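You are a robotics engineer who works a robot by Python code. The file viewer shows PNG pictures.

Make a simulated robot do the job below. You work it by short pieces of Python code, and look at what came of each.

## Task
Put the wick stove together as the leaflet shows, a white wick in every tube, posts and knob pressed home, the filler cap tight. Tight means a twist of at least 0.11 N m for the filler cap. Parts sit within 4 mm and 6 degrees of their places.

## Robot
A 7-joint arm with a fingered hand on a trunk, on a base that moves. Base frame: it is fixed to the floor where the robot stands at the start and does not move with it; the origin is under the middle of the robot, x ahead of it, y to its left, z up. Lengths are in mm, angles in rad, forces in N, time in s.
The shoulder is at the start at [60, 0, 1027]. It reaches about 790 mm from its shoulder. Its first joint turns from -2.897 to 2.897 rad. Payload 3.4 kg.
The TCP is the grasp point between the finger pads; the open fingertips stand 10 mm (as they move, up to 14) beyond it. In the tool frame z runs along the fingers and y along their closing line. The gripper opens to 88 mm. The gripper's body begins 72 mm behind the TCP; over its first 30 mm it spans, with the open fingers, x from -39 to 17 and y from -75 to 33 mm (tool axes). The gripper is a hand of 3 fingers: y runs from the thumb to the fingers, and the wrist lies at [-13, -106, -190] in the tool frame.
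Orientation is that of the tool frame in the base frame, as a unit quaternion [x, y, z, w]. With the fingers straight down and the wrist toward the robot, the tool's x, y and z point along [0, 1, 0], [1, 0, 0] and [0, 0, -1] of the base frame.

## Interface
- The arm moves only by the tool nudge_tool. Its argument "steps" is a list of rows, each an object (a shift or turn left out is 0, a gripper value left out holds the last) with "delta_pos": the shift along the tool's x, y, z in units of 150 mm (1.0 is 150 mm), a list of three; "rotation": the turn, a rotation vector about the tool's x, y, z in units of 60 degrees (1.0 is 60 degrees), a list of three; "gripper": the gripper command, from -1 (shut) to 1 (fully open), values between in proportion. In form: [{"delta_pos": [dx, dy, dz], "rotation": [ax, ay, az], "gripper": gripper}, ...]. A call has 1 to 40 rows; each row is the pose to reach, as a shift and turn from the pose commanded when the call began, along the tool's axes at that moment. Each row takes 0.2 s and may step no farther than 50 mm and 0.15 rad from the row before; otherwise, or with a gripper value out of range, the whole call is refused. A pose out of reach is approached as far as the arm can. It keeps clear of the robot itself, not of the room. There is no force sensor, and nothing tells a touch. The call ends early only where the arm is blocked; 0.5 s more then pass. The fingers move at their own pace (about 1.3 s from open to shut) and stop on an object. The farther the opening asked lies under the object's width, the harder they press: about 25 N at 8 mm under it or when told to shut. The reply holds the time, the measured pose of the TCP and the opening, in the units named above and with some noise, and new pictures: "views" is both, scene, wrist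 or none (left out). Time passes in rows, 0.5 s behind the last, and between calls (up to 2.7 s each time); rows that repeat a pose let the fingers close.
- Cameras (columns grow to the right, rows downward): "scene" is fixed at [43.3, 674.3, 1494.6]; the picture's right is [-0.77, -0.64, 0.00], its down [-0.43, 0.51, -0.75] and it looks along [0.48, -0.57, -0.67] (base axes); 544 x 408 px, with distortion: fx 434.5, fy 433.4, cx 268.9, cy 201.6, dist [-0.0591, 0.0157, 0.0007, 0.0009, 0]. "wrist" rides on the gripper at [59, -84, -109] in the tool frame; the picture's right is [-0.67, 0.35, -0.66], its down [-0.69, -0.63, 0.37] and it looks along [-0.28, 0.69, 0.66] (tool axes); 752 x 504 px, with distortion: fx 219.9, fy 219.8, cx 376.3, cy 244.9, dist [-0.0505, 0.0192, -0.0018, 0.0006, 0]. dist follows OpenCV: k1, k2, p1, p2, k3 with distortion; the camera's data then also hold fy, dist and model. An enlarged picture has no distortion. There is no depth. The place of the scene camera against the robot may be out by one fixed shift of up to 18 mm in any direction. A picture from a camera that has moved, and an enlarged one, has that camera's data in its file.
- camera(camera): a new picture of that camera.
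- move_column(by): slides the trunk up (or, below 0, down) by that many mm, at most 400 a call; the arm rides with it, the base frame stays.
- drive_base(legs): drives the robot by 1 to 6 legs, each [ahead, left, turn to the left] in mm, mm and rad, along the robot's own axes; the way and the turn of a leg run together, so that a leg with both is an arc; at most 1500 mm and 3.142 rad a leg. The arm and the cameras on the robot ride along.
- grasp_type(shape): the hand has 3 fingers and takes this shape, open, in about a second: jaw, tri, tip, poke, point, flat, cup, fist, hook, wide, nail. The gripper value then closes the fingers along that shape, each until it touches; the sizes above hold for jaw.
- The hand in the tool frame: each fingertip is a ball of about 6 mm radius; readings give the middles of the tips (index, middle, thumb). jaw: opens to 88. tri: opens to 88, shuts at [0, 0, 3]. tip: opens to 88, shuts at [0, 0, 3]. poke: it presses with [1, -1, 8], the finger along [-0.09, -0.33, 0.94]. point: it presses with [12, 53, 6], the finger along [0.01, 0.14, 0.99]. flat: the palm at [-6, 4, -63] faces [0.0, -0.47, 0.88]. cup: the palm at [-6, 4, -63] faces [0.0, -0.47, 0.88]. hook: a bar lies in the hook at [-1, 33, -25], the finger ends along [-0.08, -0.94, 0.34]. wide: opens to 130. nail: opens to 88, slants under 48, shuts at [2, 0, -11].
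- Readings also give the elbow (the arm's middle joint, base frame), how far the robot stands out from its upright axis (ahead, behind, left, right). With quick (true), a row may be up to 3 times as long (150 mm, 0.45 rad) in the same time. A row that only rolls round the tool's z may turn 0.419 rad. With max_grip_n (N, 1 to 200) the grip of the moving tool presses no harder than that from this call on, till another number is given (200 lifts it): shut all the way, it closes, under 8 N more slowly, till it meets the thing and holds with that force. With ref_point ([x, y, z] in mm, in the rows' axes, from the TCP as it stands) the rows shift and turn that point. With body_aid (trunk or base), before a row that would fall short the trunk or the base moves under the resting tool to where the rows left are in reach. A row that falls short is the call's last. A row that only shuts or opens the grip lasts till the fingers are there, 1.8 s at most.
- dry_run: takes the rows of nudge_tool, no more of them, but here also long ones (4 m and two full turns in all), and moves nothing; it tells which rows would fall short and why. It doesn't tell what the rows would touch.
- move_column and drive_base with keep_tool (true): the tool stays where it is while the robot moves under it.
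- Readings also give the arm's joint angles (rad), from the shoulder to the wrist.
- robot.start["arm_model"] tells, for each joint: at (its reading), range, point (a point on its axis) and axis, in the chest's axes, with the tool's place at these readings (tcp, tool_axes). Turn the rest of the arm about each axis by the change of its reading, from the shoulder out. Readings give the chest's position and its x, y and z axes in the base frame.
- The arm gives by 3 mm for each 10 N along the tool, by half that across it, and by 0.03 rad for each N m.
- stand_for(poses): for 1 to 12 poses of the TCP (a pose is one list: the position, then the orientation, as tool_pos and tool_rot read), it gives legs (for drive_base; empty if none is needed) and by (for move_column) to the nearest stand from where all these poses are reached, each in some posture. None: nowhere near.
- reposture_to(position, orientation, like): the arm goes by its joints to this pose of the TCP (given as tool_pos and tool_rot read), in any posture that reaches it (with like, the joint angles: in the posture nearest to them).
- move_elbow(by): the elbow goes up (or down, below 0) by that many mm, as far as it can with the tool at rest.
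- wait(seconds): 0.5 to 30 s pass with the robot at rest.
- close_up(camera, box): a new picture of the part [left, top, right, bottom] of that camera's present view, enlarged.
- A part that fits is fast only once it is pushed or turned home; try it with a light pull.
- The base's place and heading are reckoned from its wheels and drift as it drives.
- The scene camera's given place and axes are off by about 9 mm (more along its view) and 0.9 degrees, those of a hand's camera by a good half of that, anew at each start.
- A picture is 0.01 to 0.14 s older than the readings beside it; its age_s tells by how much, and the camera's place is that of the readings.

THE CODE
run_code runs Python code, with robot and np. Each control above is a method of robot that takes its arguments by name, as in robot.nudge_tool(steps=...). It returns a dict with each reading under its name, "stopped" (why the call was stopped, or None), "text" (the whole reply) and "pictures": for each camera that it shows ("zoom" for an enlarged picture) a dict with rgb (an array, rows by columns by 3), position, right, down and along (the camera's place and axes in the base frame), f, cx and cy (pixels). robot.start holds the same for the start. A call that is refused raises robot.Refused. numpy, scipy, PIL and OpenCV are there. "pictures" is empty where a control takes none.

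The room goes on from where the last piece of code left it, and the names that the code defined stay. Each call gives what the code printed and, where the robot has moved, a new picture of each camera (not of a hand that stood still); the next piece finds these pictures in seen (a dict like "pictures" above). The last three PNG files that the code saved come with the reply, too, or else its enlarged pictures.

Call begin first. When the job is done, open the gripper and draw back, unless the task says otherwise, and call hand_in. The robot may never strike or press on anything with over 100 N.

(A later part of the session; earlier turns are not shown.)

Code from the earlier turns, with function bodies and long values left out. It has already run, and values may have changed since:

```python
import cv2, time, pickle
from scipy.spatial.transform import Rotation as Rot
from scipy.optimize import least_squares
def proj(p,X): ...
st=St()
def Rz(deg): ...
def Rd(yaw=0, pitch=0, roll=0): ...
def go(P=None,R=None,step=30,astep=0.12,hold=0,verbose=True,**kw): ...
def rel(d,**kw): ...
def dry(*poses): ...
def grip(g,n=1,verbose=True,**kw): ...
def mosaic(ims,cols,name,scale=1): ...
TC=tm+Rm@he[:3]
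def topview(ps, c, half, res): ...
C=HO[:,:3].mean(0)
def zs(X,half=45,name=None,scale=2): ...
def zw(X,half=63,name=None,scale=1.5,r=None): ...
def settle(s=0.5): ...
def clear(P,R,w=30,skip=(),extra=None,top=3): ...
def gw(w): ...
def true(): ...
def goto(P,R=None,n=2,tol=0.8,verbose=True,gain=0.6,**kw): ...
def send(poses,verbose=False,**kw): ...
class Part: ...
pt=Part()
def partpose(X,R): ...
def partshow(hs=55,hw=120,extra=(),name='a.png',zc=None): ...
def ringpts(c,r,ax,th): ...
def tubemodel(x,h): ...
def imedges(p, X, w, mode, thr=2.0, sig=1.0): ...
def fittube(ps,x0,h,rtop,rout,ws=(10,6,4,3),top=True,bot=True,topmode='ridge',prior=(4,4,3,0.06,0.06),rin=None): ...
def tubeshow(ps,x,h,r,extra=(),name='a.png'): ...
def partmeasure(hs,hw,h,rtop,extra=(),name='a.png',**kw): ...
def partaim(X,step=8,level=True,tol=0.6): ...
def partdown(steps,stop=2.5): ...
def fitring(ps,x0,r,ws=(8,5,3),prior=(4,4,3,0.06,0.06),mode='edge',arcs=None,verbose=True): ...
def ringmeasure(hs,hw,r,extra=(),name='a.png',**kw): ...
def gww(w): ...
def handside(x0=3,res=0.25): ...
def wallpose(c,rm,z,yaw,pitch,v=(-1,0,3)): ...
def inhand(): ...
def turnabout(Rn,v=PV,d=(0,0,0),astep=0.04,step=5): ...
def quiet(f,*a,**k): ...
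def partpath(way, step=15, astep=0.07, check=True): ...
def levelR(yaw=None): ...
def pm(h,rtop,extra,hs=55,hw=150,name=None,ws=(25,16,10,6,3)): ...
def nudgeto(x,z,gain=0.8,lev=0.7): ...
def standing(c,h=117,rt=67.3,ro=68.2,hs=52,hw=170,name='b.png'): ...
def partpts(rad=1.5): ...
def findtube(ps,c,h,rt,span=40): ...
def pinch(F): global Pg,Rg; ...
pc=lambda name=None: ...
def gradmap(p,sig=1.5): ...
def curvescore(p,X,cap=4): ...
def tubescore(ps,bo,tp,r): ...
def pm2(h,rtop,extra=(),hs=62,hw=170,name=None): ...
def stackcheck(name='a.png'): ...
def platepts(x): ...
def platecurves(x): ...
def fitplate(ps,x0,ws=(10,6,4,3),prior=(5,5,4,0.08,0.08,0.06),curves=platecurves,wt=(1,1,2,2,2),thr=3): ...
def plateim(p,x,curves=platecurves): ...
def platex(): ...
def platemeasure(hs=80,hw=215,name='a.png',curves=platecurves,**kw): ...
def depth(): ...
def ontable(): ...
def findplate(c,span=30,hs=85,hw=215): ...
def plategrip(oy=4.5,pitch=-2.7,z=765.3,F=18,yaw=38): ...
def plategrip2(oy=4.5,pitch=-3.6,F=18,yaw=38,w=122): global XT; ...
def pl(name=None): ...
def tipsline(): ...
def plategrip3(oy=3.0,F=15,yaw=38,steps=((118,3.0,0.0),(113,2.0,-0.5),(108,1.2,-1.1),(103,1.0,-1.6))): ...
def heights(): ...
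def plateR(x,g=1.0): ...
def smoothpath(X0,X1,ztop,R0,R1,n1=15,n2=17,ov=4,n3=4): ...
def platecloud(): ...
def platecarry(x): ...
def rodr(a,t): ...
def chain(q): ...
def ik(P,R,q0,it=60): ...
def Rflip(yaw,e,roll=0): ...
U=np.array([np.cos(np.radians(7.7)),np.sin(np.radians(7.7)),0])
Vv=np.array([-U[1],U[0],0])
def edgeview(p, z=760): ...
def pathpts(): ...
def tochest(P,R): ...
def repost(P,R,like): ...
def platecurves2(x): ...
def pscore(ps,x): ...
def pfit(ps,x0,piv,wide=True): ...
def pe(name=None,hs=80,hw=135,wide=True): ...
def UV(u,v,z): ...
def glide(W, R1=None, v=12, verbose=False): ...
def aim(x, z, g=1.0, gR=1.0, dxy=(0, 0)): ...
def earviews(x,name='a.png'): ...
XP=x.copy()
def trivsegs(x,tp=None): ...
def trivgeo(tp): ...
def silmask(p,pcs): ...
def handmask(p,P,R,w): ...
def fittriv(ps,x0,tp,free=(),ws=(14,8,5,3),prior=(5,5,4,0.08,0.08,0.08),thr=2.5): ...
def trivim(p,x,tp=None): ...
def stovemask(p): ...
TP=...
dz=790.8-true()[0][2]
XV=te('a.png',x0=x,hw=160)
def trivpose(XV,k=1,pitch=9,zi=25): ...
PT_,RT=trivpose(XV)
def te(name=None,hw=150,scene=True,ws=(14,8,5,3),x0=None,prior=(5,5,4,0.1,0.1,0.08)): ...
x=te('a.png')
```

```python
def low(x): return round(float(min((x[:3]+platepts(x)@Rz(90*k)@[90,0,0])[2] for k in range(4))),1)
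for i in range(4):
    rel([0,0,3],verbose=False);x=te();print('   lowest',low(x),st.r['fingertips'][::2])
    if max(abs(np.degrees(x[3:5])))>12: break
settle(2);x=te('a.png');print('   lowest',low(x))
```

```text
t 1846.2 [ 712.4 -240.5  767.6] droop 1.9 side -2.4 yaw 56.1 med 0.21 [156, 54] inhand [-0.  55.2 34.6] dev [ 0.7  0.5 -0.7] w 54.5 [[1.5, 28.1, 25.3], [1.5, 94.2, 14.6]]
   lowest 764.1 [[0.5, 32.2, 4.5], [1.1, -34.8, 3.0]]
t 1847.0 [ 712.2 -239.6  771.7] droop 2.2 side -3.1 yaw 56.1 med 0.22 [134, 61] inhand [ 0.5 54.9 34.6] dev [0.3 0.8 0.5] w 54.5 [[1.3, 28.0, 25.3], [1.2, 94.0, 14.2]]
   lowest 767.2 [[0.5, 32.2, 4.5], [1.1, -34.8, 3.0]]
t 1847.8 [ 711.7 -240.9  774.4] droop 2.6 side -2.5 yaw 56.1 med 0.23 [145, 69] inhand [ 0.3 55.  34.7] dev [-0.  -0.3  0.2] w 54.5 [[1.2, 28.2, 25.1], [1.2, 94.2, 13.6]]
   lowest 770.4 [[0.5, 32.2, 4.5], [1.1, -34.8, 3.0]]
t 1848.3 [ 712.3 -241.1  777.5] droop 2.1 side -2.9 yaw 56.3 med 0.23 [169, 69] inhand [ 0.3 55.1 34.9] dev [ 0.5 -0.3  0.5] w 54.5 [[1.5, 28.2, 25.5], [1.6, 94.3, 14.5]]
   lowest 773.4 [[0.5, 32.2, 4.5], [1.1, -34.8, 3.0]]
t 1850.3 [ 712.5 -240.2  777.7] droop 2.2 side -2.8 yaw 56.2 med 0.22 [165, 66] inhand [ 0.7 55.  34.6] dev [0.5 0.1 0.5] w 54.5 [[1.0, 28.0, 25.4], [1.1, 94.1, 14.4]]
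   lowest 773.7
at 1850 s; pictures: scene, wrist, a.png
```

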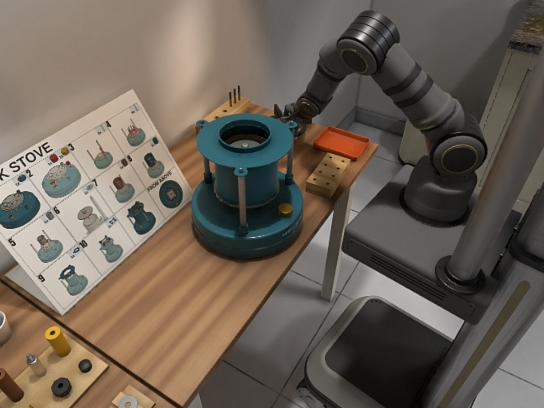

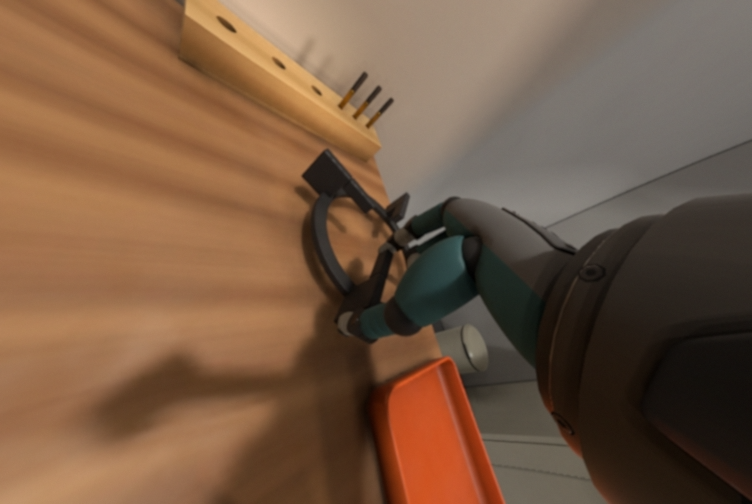

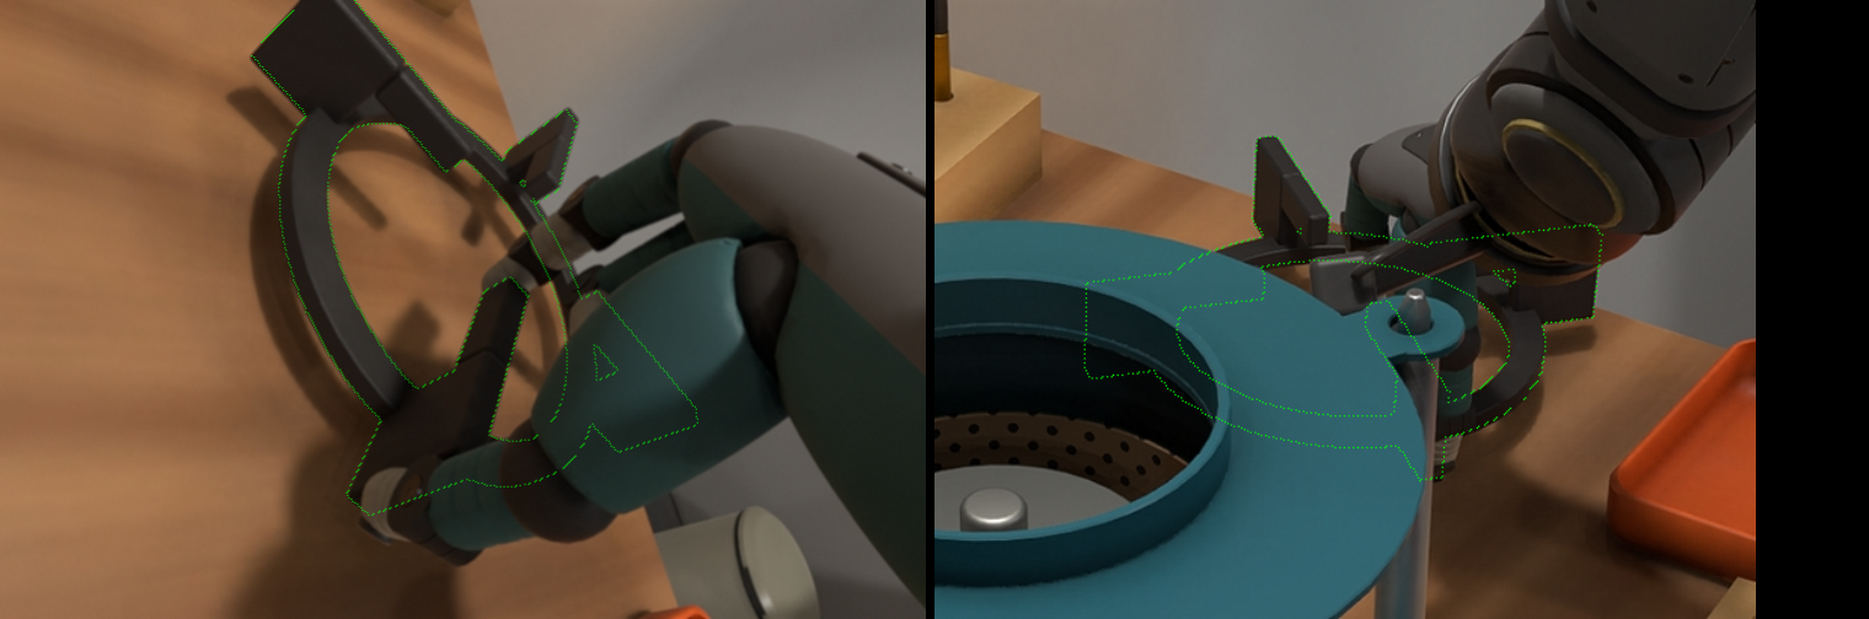

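```python
def taim(x,tgt,yawdeg=None,gR=1.0):
    P,R=true();Q=platepts(np.array([0,0,0,x[3]*gR,x[4]*gR,0])).T
    if yawdeg is not None: Q=Rz(yawdeg-np.degrees(x[5]))@Q
    return st.P+(np.array(tgt)-x[:3])+R@pt.top-Q@R@pt.top,Q@st.R
Pn,Rn=taim(x,[x[0],x[1],769]);go(Pn,Rn,step=4,astep=0.02,verbose=False);x=te()
settle(12);x=te()
P0=st.P.copy()
send([(P0+d,st.R) for d in [[0,0,8],[0,0,0]]*3+[10*Vv,0*Vv,10*Vv,0*Vv,10*U,0*U,10*U,0*U]]);x=te()
settle(12);x=te('a.png');print(low(x))
```

```text
t 1851.4 [ 713.1 -239.3  770.4] droop -0.2 side -3.4 yaw 56.5 med 0.23 [162, 45] inhand [ 1.9 54.6 34.5] dev [ 0.7 -0.2  1.5] w 54.9 [[0.3, 27.7, 25.2], [0.5, 93.8, 14.0]]
t 1863.4 [ 713.1 -239.2  770.4] droop -0.2 side -3.4 yaw 56.6 med 0.25 [151, 43] inhand [ 2.  54.6 34.5] dev [ 0.6 -0.2  1.5] w 55.0 [[0.2, 27.6, 25.3], [0.6, 93.7, 14.1]]
t 1866.7 [ 714.3 -239.5  770.4] droop -0.1 side -4.4 yaw 56.7 med 0.25 [143, 43] inhand [ 1.4 54.8 34.7] dev [1.9 0.  1.6] w 55.0 [[1.2, 27.9, 25.3], [1.3, 93.9, 14.1]]
t 1878.7 [ 712.9 -240.5  768.8] droop -0.1 side -3.8 yaw 56.7 med 0.24 [152, 46] inhand [ 1.2 55.  34.7] dev [ 0.5 -0.6  0.1] w 55.4 [[1.2, 28.1, 25.4], [1.5, 94.2, 14.1]]
766.8
at 1879 s; pictures: scene, wrist, a.png
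```

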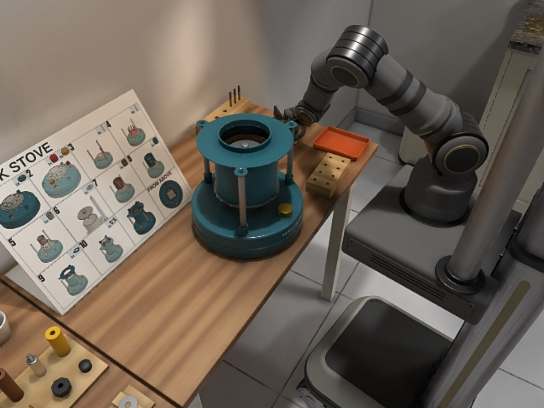

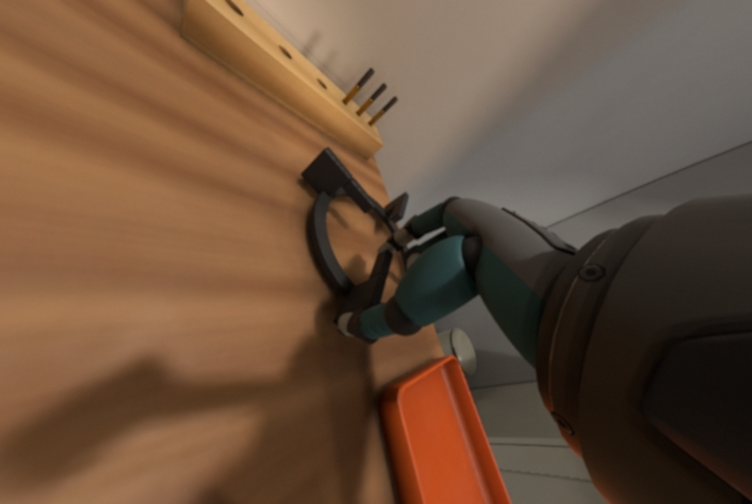

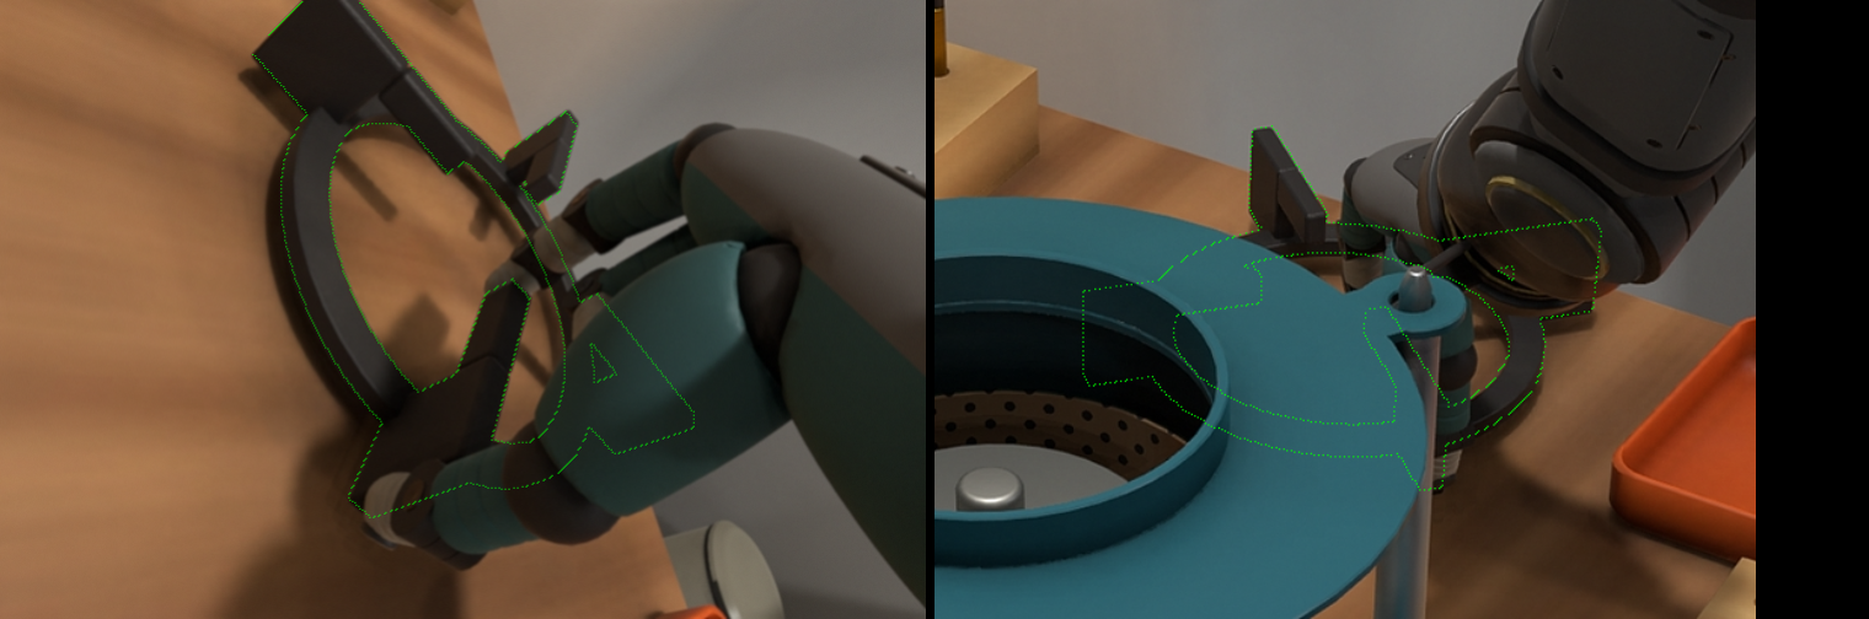

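```python
print(np.degrees(x[3:]))
P1=st.P+[0,0,285];Pn,Rn=taim(x,[C[0],C[1],1050],97.7,gR=0.5)
for t in np.linspace(0,1,5): print(clear(st.P+(P1-st.P)*t,st.R,55,skip=('trivet','table')))
rv=Rot.from_matrix(Rn@st.R.T).as_rotvec()
for t in np.linspace(0,1,6): print(clear(P1+(Pn-P1)*t,Rot.from_rotvec(rv*t).as_matrix()@st.R,55,skip=('trivet','table')))
print(dry((P1,st.R),(Pn,Rn),(Pn-[0,0,58],Rn))[:200])
glide([st.P+[0,0,100]],v=10);x=te()
glide([P1],v=13);x=te('a.png');print(st.r['joint angles'])
```

```text
[-0.79 -0.98 56.67]
[(35.8, 'tray'), (68.0, 'top'), (84.7, 'tank')]
[(68.0, 'top'), (78.1, 'tray'), (95.8, 'P2')]
[(72.1, 'top'), (121.3, 'P2'), (144.0, 'tray')]
[(111.7, 'top'), (151.1, 'P2'), (213.3, 'tray')]
[(170.4, 'top'), (200.6, 'P2'), (247.3, 'wall')]
[(170.4, 'top'), (200.6, 'P2'), (247.3, 'wall')]
[(135.0, 'top'), (161.8, 'P2'), (234.3, 'P0')]
[(80.9, 'top'), (109.4, 'P2'), (218.5, 'P0')]
[(52.4, 'top'), (61.1, 'P2'), (165.3, 'P0')]
[(51.4, 'top'), (61.2, 'P2'), (136.0, 'P0')]
[(50.6, 'top'), (105.9, 'P1'), (108.2, 'P2')]
every row is in reach
fingertips at the last pose, as now bent (base frame): [[515.0, 120.0, 1018.0], [472.0, 109.0, 1064.0], [449.0, 111.0, 1006.0]]
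t 1881.8 [ 712.2 -239.3  868.9] droop -0.2 side -3.8 yaw 56.7 med 0.24 [172, 220] inhand [ 1.  54.7 35.3] dev [0.1 0.7 0.8] w 55.4 [[1.5, 27.9, 26.0], [1.8, 94.0, 14.9]]
t 1885.9 [ 714.8 -239.9 1052.7] droop -0.1 side -4.4 yaw 57.9 med 0.34 [153, 247] inhand [ 2.2 55.5 37.6] dev [ 0.9 -0.2  1.6] w 55.6 [[1.3, 29.2, 28.0], [2.4, 95.3, 16.4]]
[-1.216, 0.23, -1.468, 1.765, -0.215, 0.592, 0.546]
at 1886 s; pictures: scene, wrist, a.png
```

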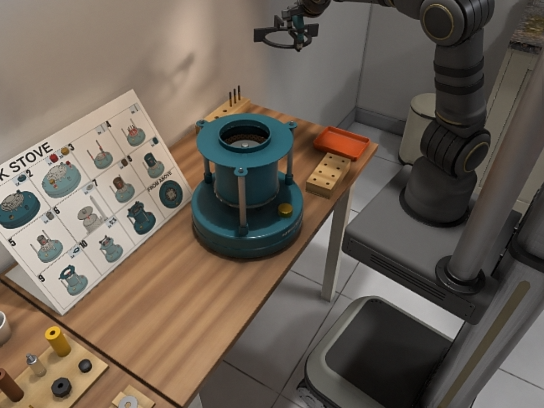

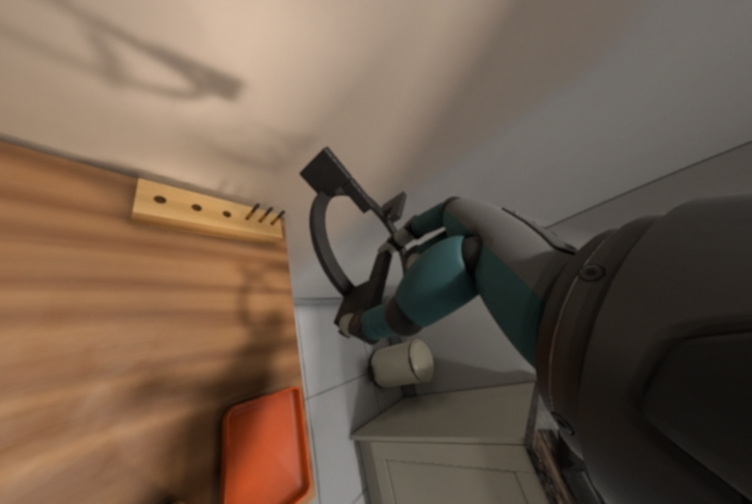

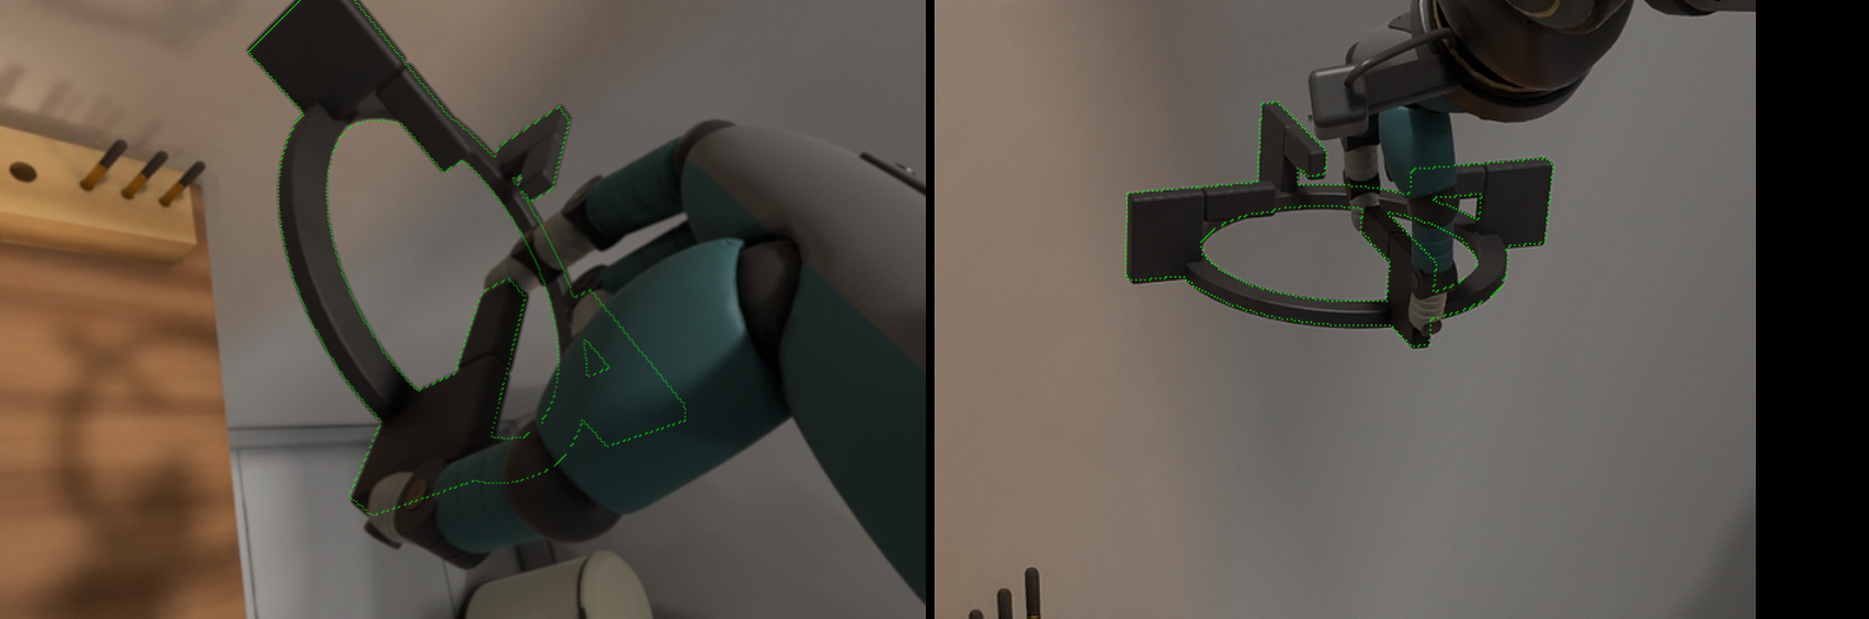

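```python
x=te(scene=False,ws=(5,3))
Pn,Rn=taim(x,[XP[0],XP[1],1045],97.7,gR=0.5)
glide([Pn],Rn,v=13);x=te('a.png');print(np.degrees(x[3:]),x[:2]-XP[:2],st.r['joint angles'])
```

```text
t 1885.9 [ 713.5 -238.5 1054.5] droop 0.1 side -4.5 yaw 57.9 med 0.19 [171] inhand [ 2.6 54.1 35.5] dev [ 0.9 -0.2  1.6] w 55.6 [[0.7, 27.5, 26.1], [1.6, 93.6, 14.3]]
t 1894.7 [ 542.6  119.1 1041.8] droop 0.7 side -6.2 yaw 96.5 med 0.34 [135, 260] inhand [ 2.7 51.8 36.9] dev [ 2.1 -0.4  0.3] w 55.6 [[1.1, 25.9, 27.8], [0.5, 91.4, 15.0]]
[ 0.98 -2.7  96.48] [-0.69 -0.65] [-0.986, -0.372, -0.082, 2.197, -0.859, 0.883, 1.194]
at 1895 s; pictures: scene, wrist, a.png
```

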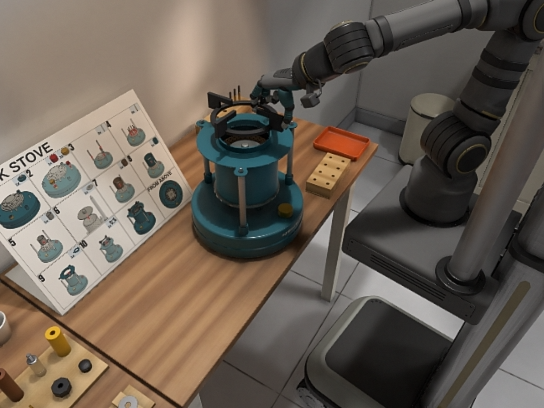

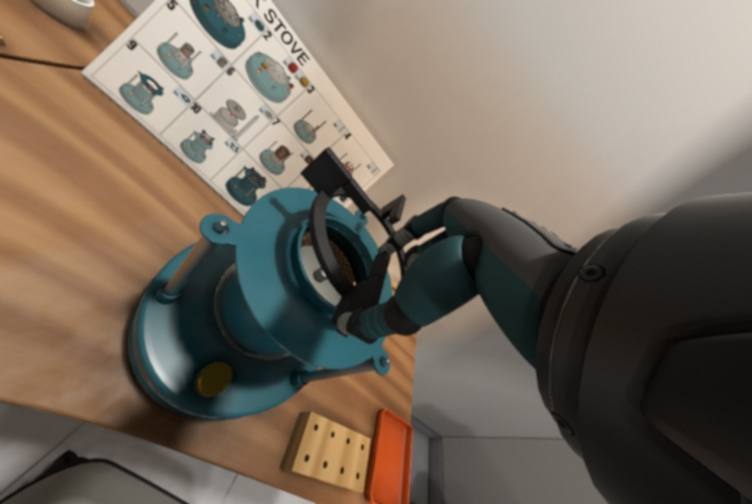

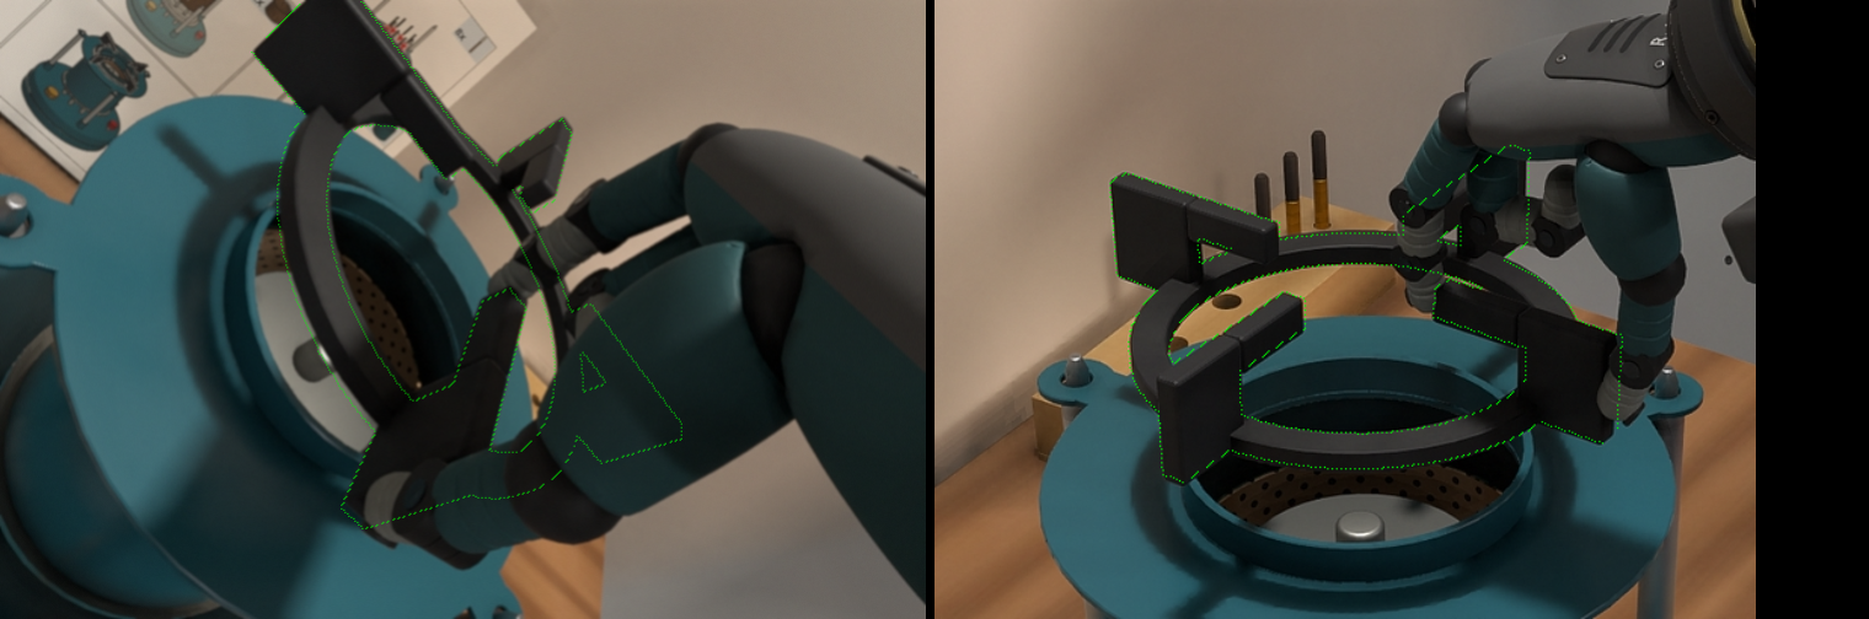

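```python
Pn,Rn=taim(x,[XP[0],XP[1],1018],97.7,gR=0.8)
glide([Pn],Rn,v=6)
def camplate(p,mask):
    # shift the picture's camera so that the seated plate matches
    cs_=platecurves2(XP);d=np.zeros(3);q0=dict(p)
    for w in (10,6,4,3):
        q1=dict(q0);q1['position']=q0['position']+d;obs=[]
        for X in cs_:
            q,n,ok=imedges(q1,X,w,'edge',thr=3);q0['_s']=q1['_s'];u=np.round(proj(q1,X)).astype(int)
            ok&=mask[np.clip(u[:,1],0,mask.shape[0]-1),np.clip(u[:,0],0,mask.shape[1]-1)]==0
            obs.append((X[ok],q[ok],n[ok]))
        X,q,n=[np.concatenate(o) for o in zip(*obs)]
        f=lambda d:np.r_[((proj(q0,X-d)-q)*n).sum(1),d/1.5]
        o=least_squares(f,d,loss='cauchy');d=o.x
    print('   cam shift',d,'n',len(X),'med px %.2f'%np.median(abs(o.fun)));p['position']=p['position']+d;return d
def tj(name='a.png',free=(),x0=None):
    global TP
    P,R=true();x0=platex() if x0 is None else x0
    b=zw(np.array([*XP[:2],1005])*0.7+P*0.3,190);a=zs([*XP[:2],1005],62);pcs,_=trivgeo(TP)
    for p in (a,b):
        p['_hm']=handmask(p,P,R,st.r['width']);m=cv2.dilate(silmask(p,[x0[:3]+c@platepts(x0).T for c in pcs]),np.ones((15,15),np.uint8))
        camplate(p,m|p['_hm'])
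    x,TP=fittriv([a,b],x0,TP,free=free,ws=(10,6,4,3));pt.top=R.T@(x[:3]-P);pt.Q=R.T@platepts(x)
    print('t %.1f rel plate'%st.r['t'],(x[:3]-XP[:3]).round(1),'tilt',np.degrees(x[3:5]).round(1),'yaw %.1f med %.2f'%(np.degrees(x[5]),fittriv.med),fittriv.n,'inhand',pt.top.round(1),'dev',(P-st.P).round(1),'low',low(x),{k:round(float(TP[k]),1) for k in free})
    ims=[]
    for p in (b,a):
        q=dict(p);q['rgb']=p['rgb'].copy()
        for X in platecurves2(XP):
            for u in proj(p,X[::2]): cv2.circle(q['rgb'],(int(round(u[0])),int(round(u[1]))),0,(255,255,0),-1)
        i=trivim(q,x);ims.append(np.pad(i,((0,0),(0,760-i.shape[1]),(0,0))))
    if name: mosaic(ims,2,name,1.23)
    return x
x=tj(free=('ri','ro','h','ra','r1','H','t'))
```

```text
cam shift [-0.    0.03  0.19] n 197 med px 0.46
   cam shift [-0.32  0.12 -0.02] n 158 med px 0.52
t 1896.8 rel plate [-1.   2.7 22.6] tilt [0.6 0. ] yaw 99.1 med 0.05 [266, 175] inhand [ 3.6 52.9 37.3] dev [0.3 1.  0.5] low 1016.7 {'ri': 57.0, 'ro': 67.7, 'h': 6.3, 'ra': 30.4, 'r1': 89.4, 'H': 33.0, 't': 7.1}
at 1897 s; pictures: scene, wrist, a.png
```

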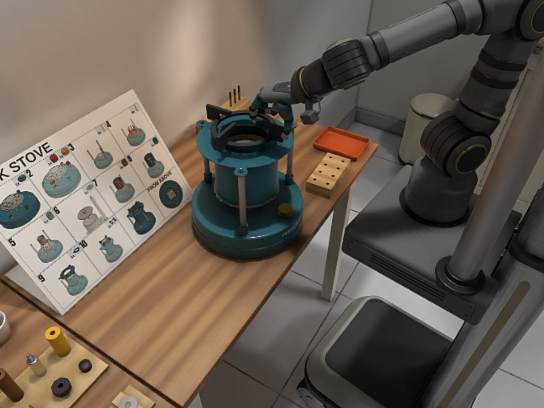

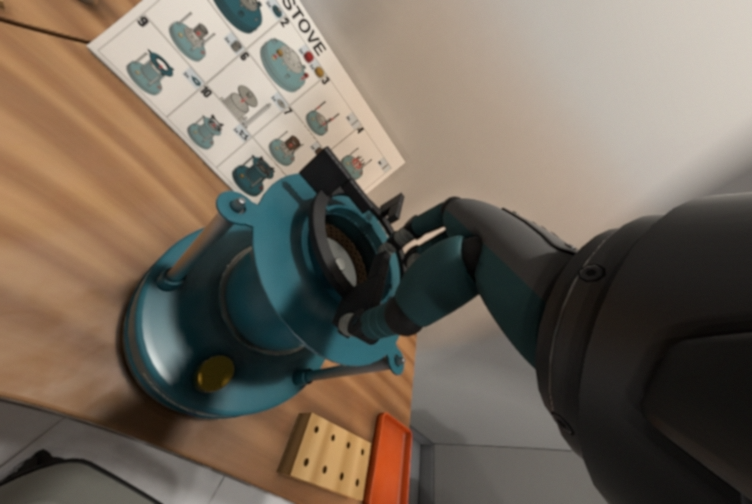

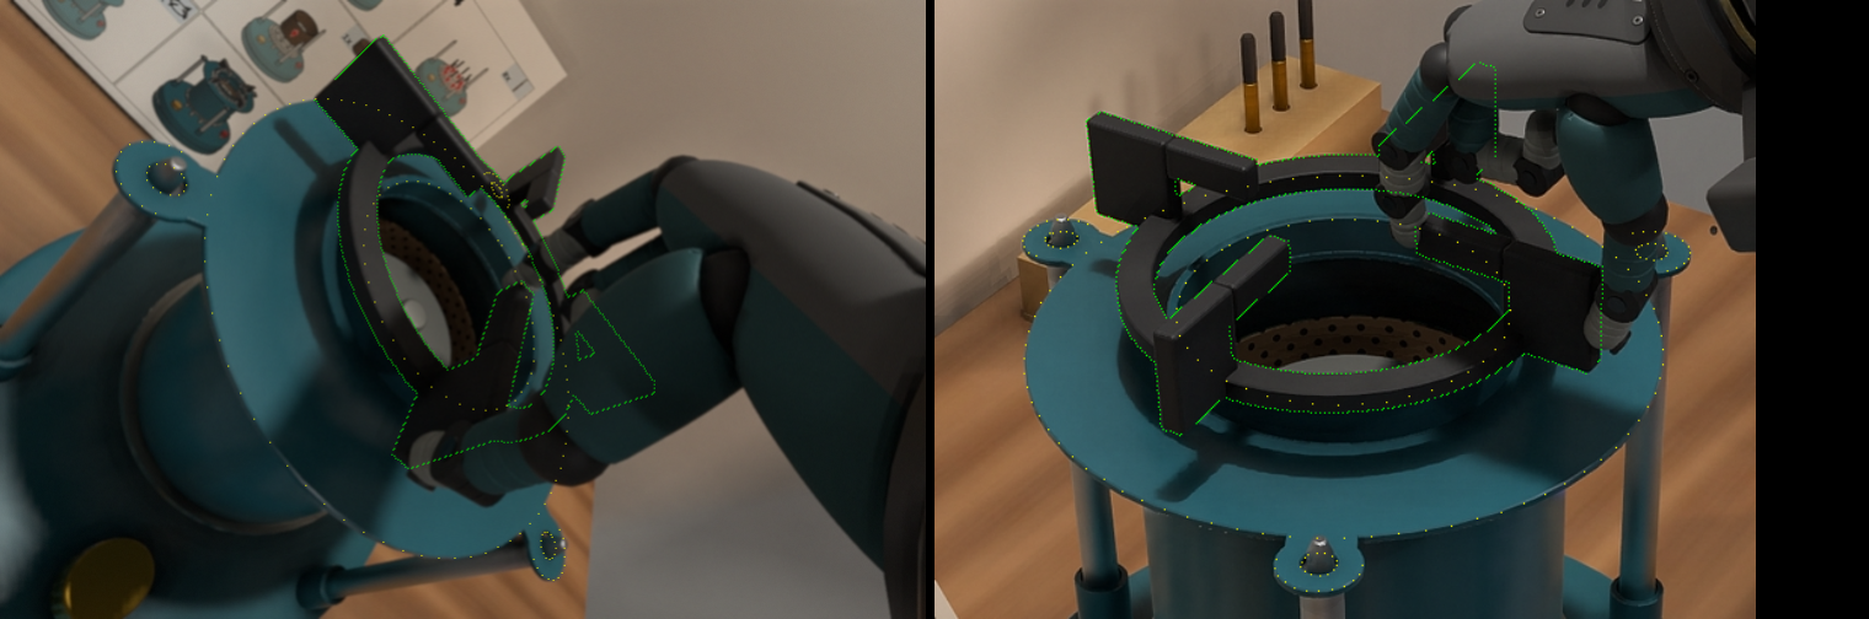

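```python
tg=(XP[:2]+C[:2])/2
for z in (1011,1010.5):
    Pn,Rn=taim(x,[*tg,z],97.7,gR=0.7);go(Pn,Rn,step=3,astep=0.02,hold=1,verbose=False);x=tj(None)
    if np.hypot(*(x[:2]-tg))<0.7: break
if np.hypot(*(x[:2]-XP[:2]))<1.5:
    d=(tg-x[:2])*0.5;rel([d[0],d[1],-8],step=2.5,verbose=False)
x=tj()
```

```text
cam shift [-0.31  0.27  0.5 ] n 194 med px 0.46
   cam shift [-0.79 -0.22  0.32] n 140 med px 0.52
t 1897.9 rel plate [-0.4  0.4 15. ] tilt [ 0.2 -0.8] yaw 96.8 med 0.24 [263, 166] inhand [ 3.7 52.2 36.6] dev [ 1.3  1.2 -1.1] low 1008.7 {}
   cam shift [-0.19  0.21  0.4 ] n 174 med px 0.47
   cam shift [-0.49 -0.09  0.29] n 142 med px 0.51
t 1899.0 rel plate [-0.2 -0.   8.7] tilt [-0.1  0. ] yaw 97.9 med 0.24 [247, 151] inhand [ 4.  52.5 37.1] dev [1.  0.5 0.7] low 1003.5 {}
at 1899 s; pictures: scene, wrist, a.png
```

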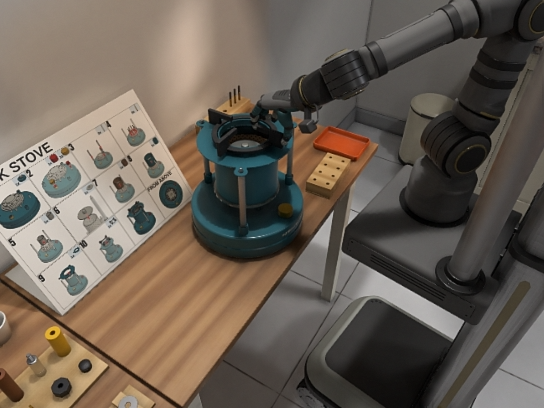

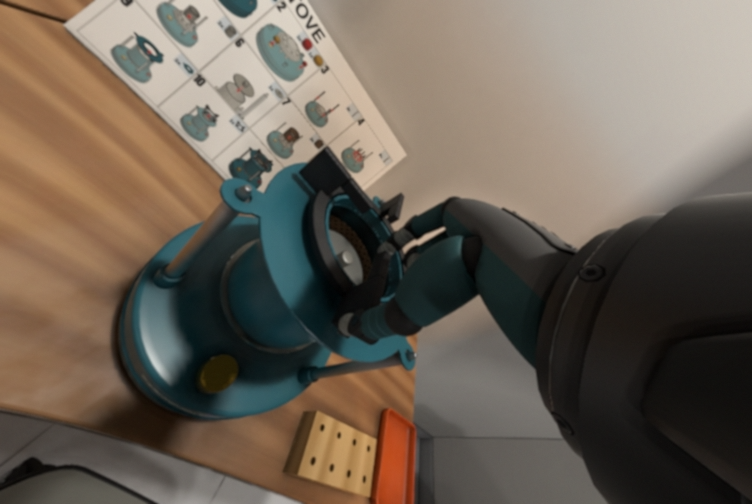

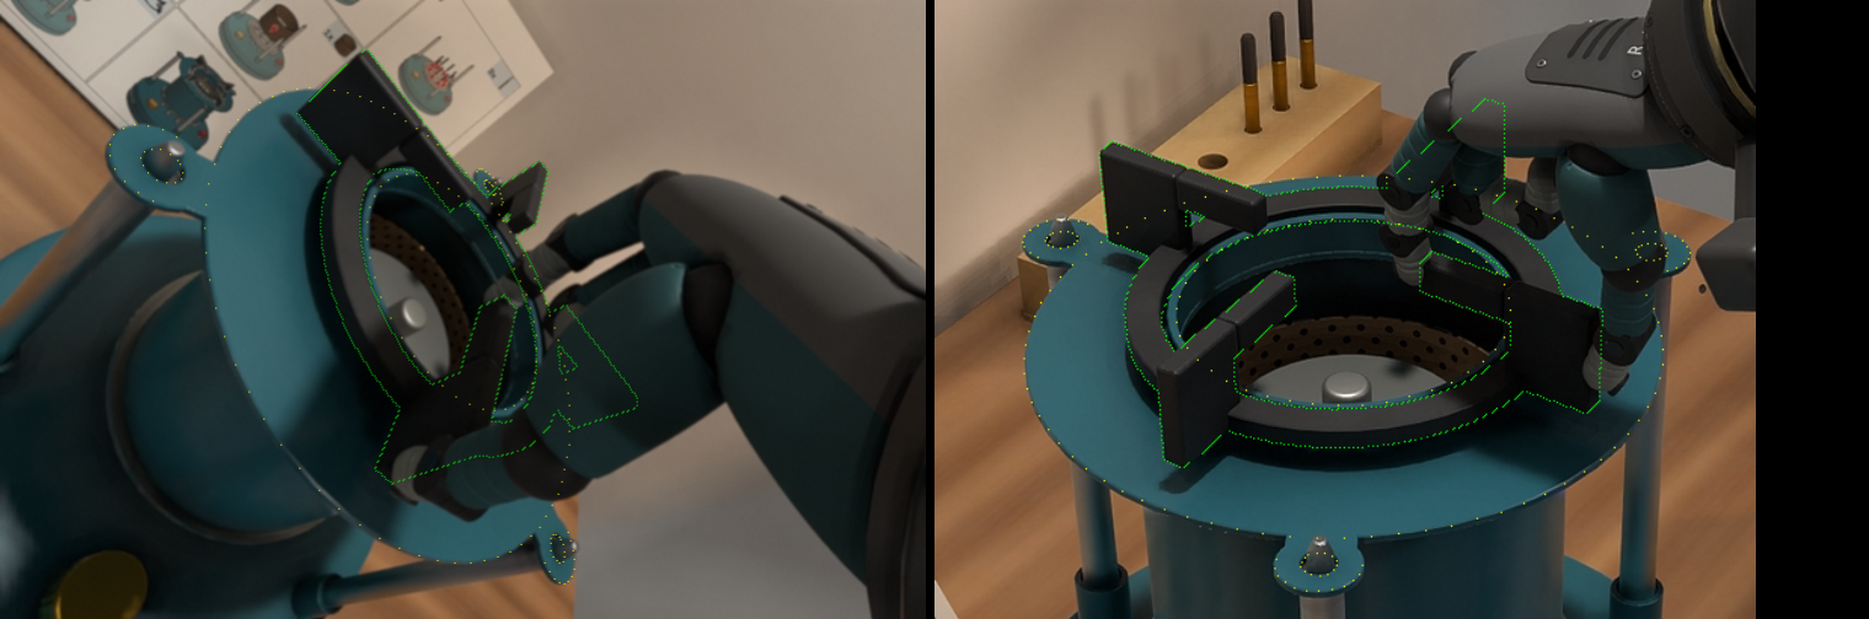

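```python
rel([0,0,-6],step=2,verbose=False);x=tj(None)
rel([0,0,-(x[2]-XP[2])-0.5],step=1.5,verbose=False);x=tj(None)
assert x[2]-XP[2]<1.5
grip(-1,verbose=False,max_grip_n=4);settle(0.6)
grip(gw(64),verbose=False);grip(gw(72),verbose=False);print(st.r['width'])
XTR=x.copy();XTR[2]=XP[2];x=tj(None,x0=XTR)
rel([0,0,55],step=10,verbose=False)
x=tj(x0=XTR)
```

```text
cam shift [-0.33  0.33  0.52] n 190 med px 0.41
   cam shift [-0.41 -0.1   0.19] n 157 med px 0.56
t 1899.9 rel plate [-0.7 -0.7  2.8] tilt [-0.   0.1] yaw 97.7 med 0.24 [189, 112] inhand [ 3.9 52.7 37.1] dev [0.4 0.  0.8] low 997.6 {}
   cam shift [-0.35  0.31  0.51] n 186 med px 0.42
   cam shift [-0.91 -0.13  0.05] n 157 med px 0.51
t 1900.9 rel plate [-0.5 -0.5  0.8] tilt [0. 0.] yaw 97.7 med 0.23 [227, 138] inhand [ 4.3 52.4 36.4] dev [ 1.  -0.3  1.6] low 995.8 {}
70.7
   cam shift [-0.12  0.16  0.3 ] n 180 med px 0.39
   cam shift [-0.59 -0.09 -0.11] n 140 med px 0.65
t 1904.2 rel plate [-0.3 -1.7  0.9] tilt [0.  0.1] yaw 96.8 med 0.24 [231, 137] inhand [ 2.2 53.  35.2] dev [0.8 0.2 0.2] low 995.7 {}
   cam shift [-0.23  0.24  0.43] n 222 med px 0.42
   cam shift [-0.96 -0.2   0.47] n 198 med px 0.49
t 1905.9 rel plate [-0.2 -1.8  0.8] tilt [-0.  -0.1] yaw 96.8 med 0.23 [295, 236] inhand [ 8.4 42.6 88.9] dev [-0.  -0.8  0.2] low 995.7 {}
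at 1906 s; pictures: scene, wrist, a.png
```

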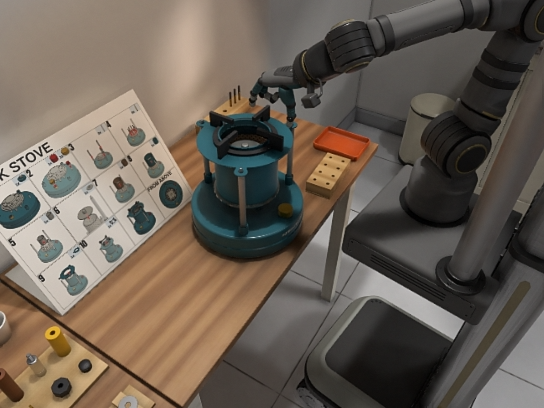

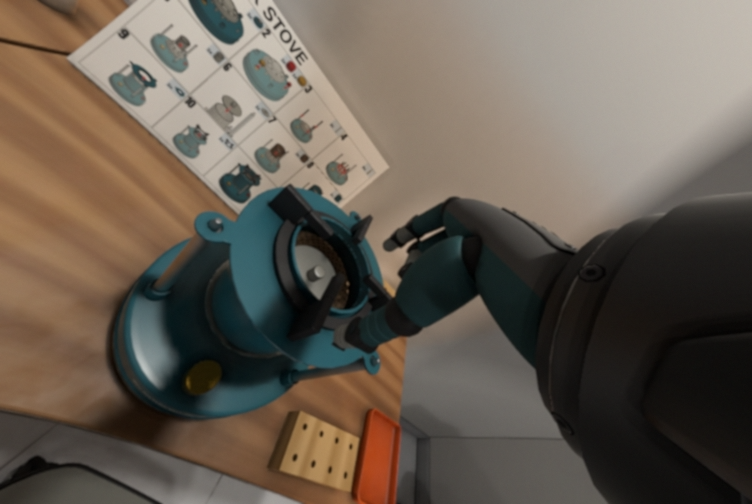

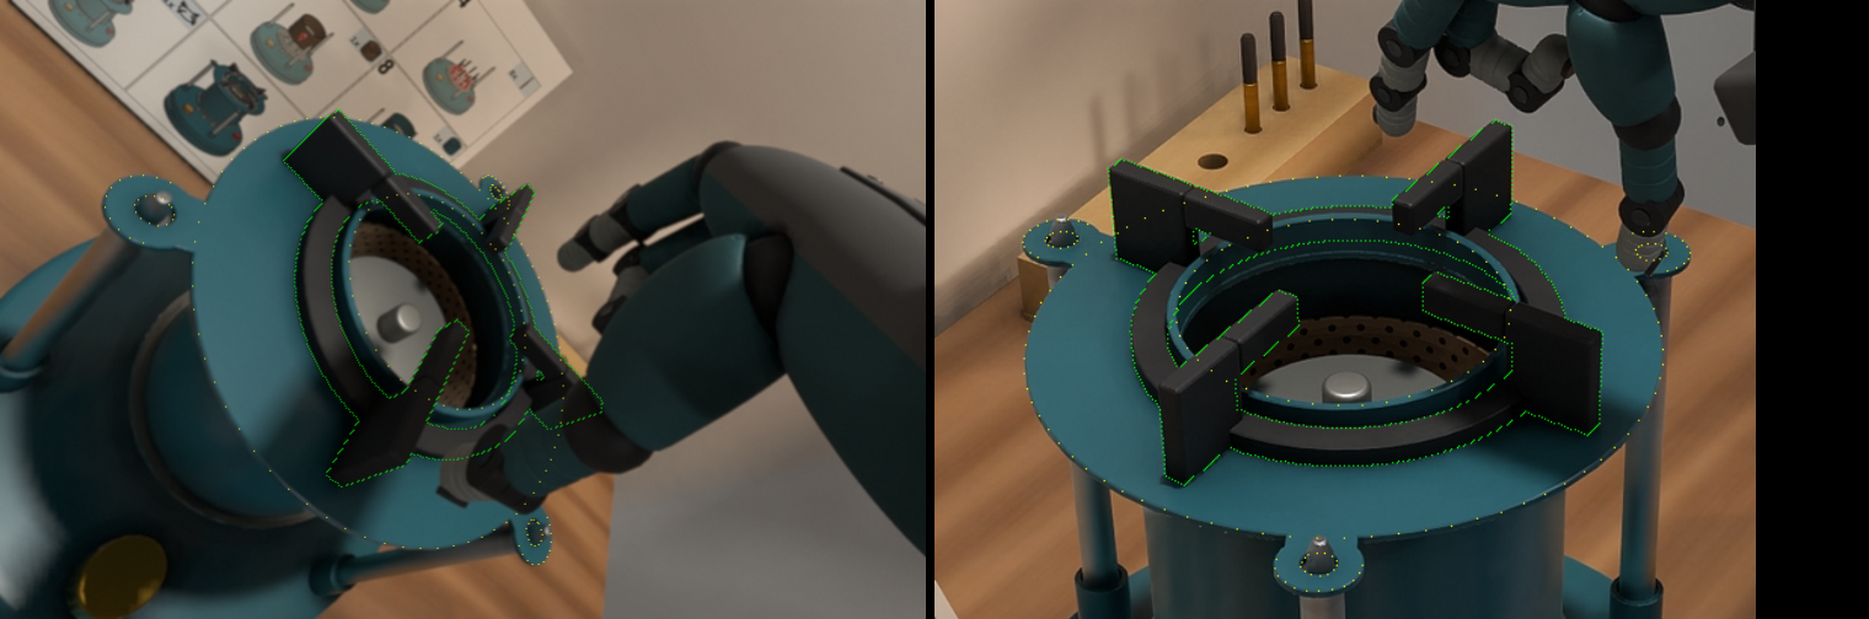

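```python
XTR=x.copy()
R_=Rd(7.7);Pc=np.array([C[0],C[1],1085.])-R_@np.array([TC[0],TC[1],0])
print(clear(Pc,R_,72,skip=('trivet',)),dry((Pc,R_))[:50])
go(st.P+[0,0,20],verbose=False);goto(Pc,R_);settle()
b=zw([C[0],C[1],960],215);b2=zw([C[0],C[1],960],150)
def circs(p,L):
    im=p['rgb'].copy()
    for (z,r,col) in L:
        for u in proj(p,ringpts([C[0],C[1],z],r,[0,0,1],np.linspace(0,2*np.pi,90))): cv2.circle(im,(int(round(u[0])),int(round(u[1]))),0,col,-1)
    return im
tvw=topview([b2,b],[C[0],C[1],1001],130,0.3)
c0=int(130/0.3)
for r in (57,67.7): cv2.circle(tvw,(c0,c0),int(r/0.3),(0,255,0),1)
tv2_=topview([b2,b],[C[0],C[1],963],130*0.5,0.15)
cv2.circle(tv2_,(c0,c0),int(39.3/0.15),(0,255,0),1)
mosaic([tvw,tv2_],2,'a.png',1.0)
```

```text
[(68.5, 'top'), (85.1, 'P0'), (123.1, 'P2')] every row is in reach
fingertips at the last pose,
at [ 639.03   73.54 1084.58] miss [ 0.22  0.01 -0.42] off [ 1.03 -0.03  0.3 ] aerr [-0.03 -0.16  0.35] w 70.9
at 1910 s; pictures: scene, wrist, a.png
```

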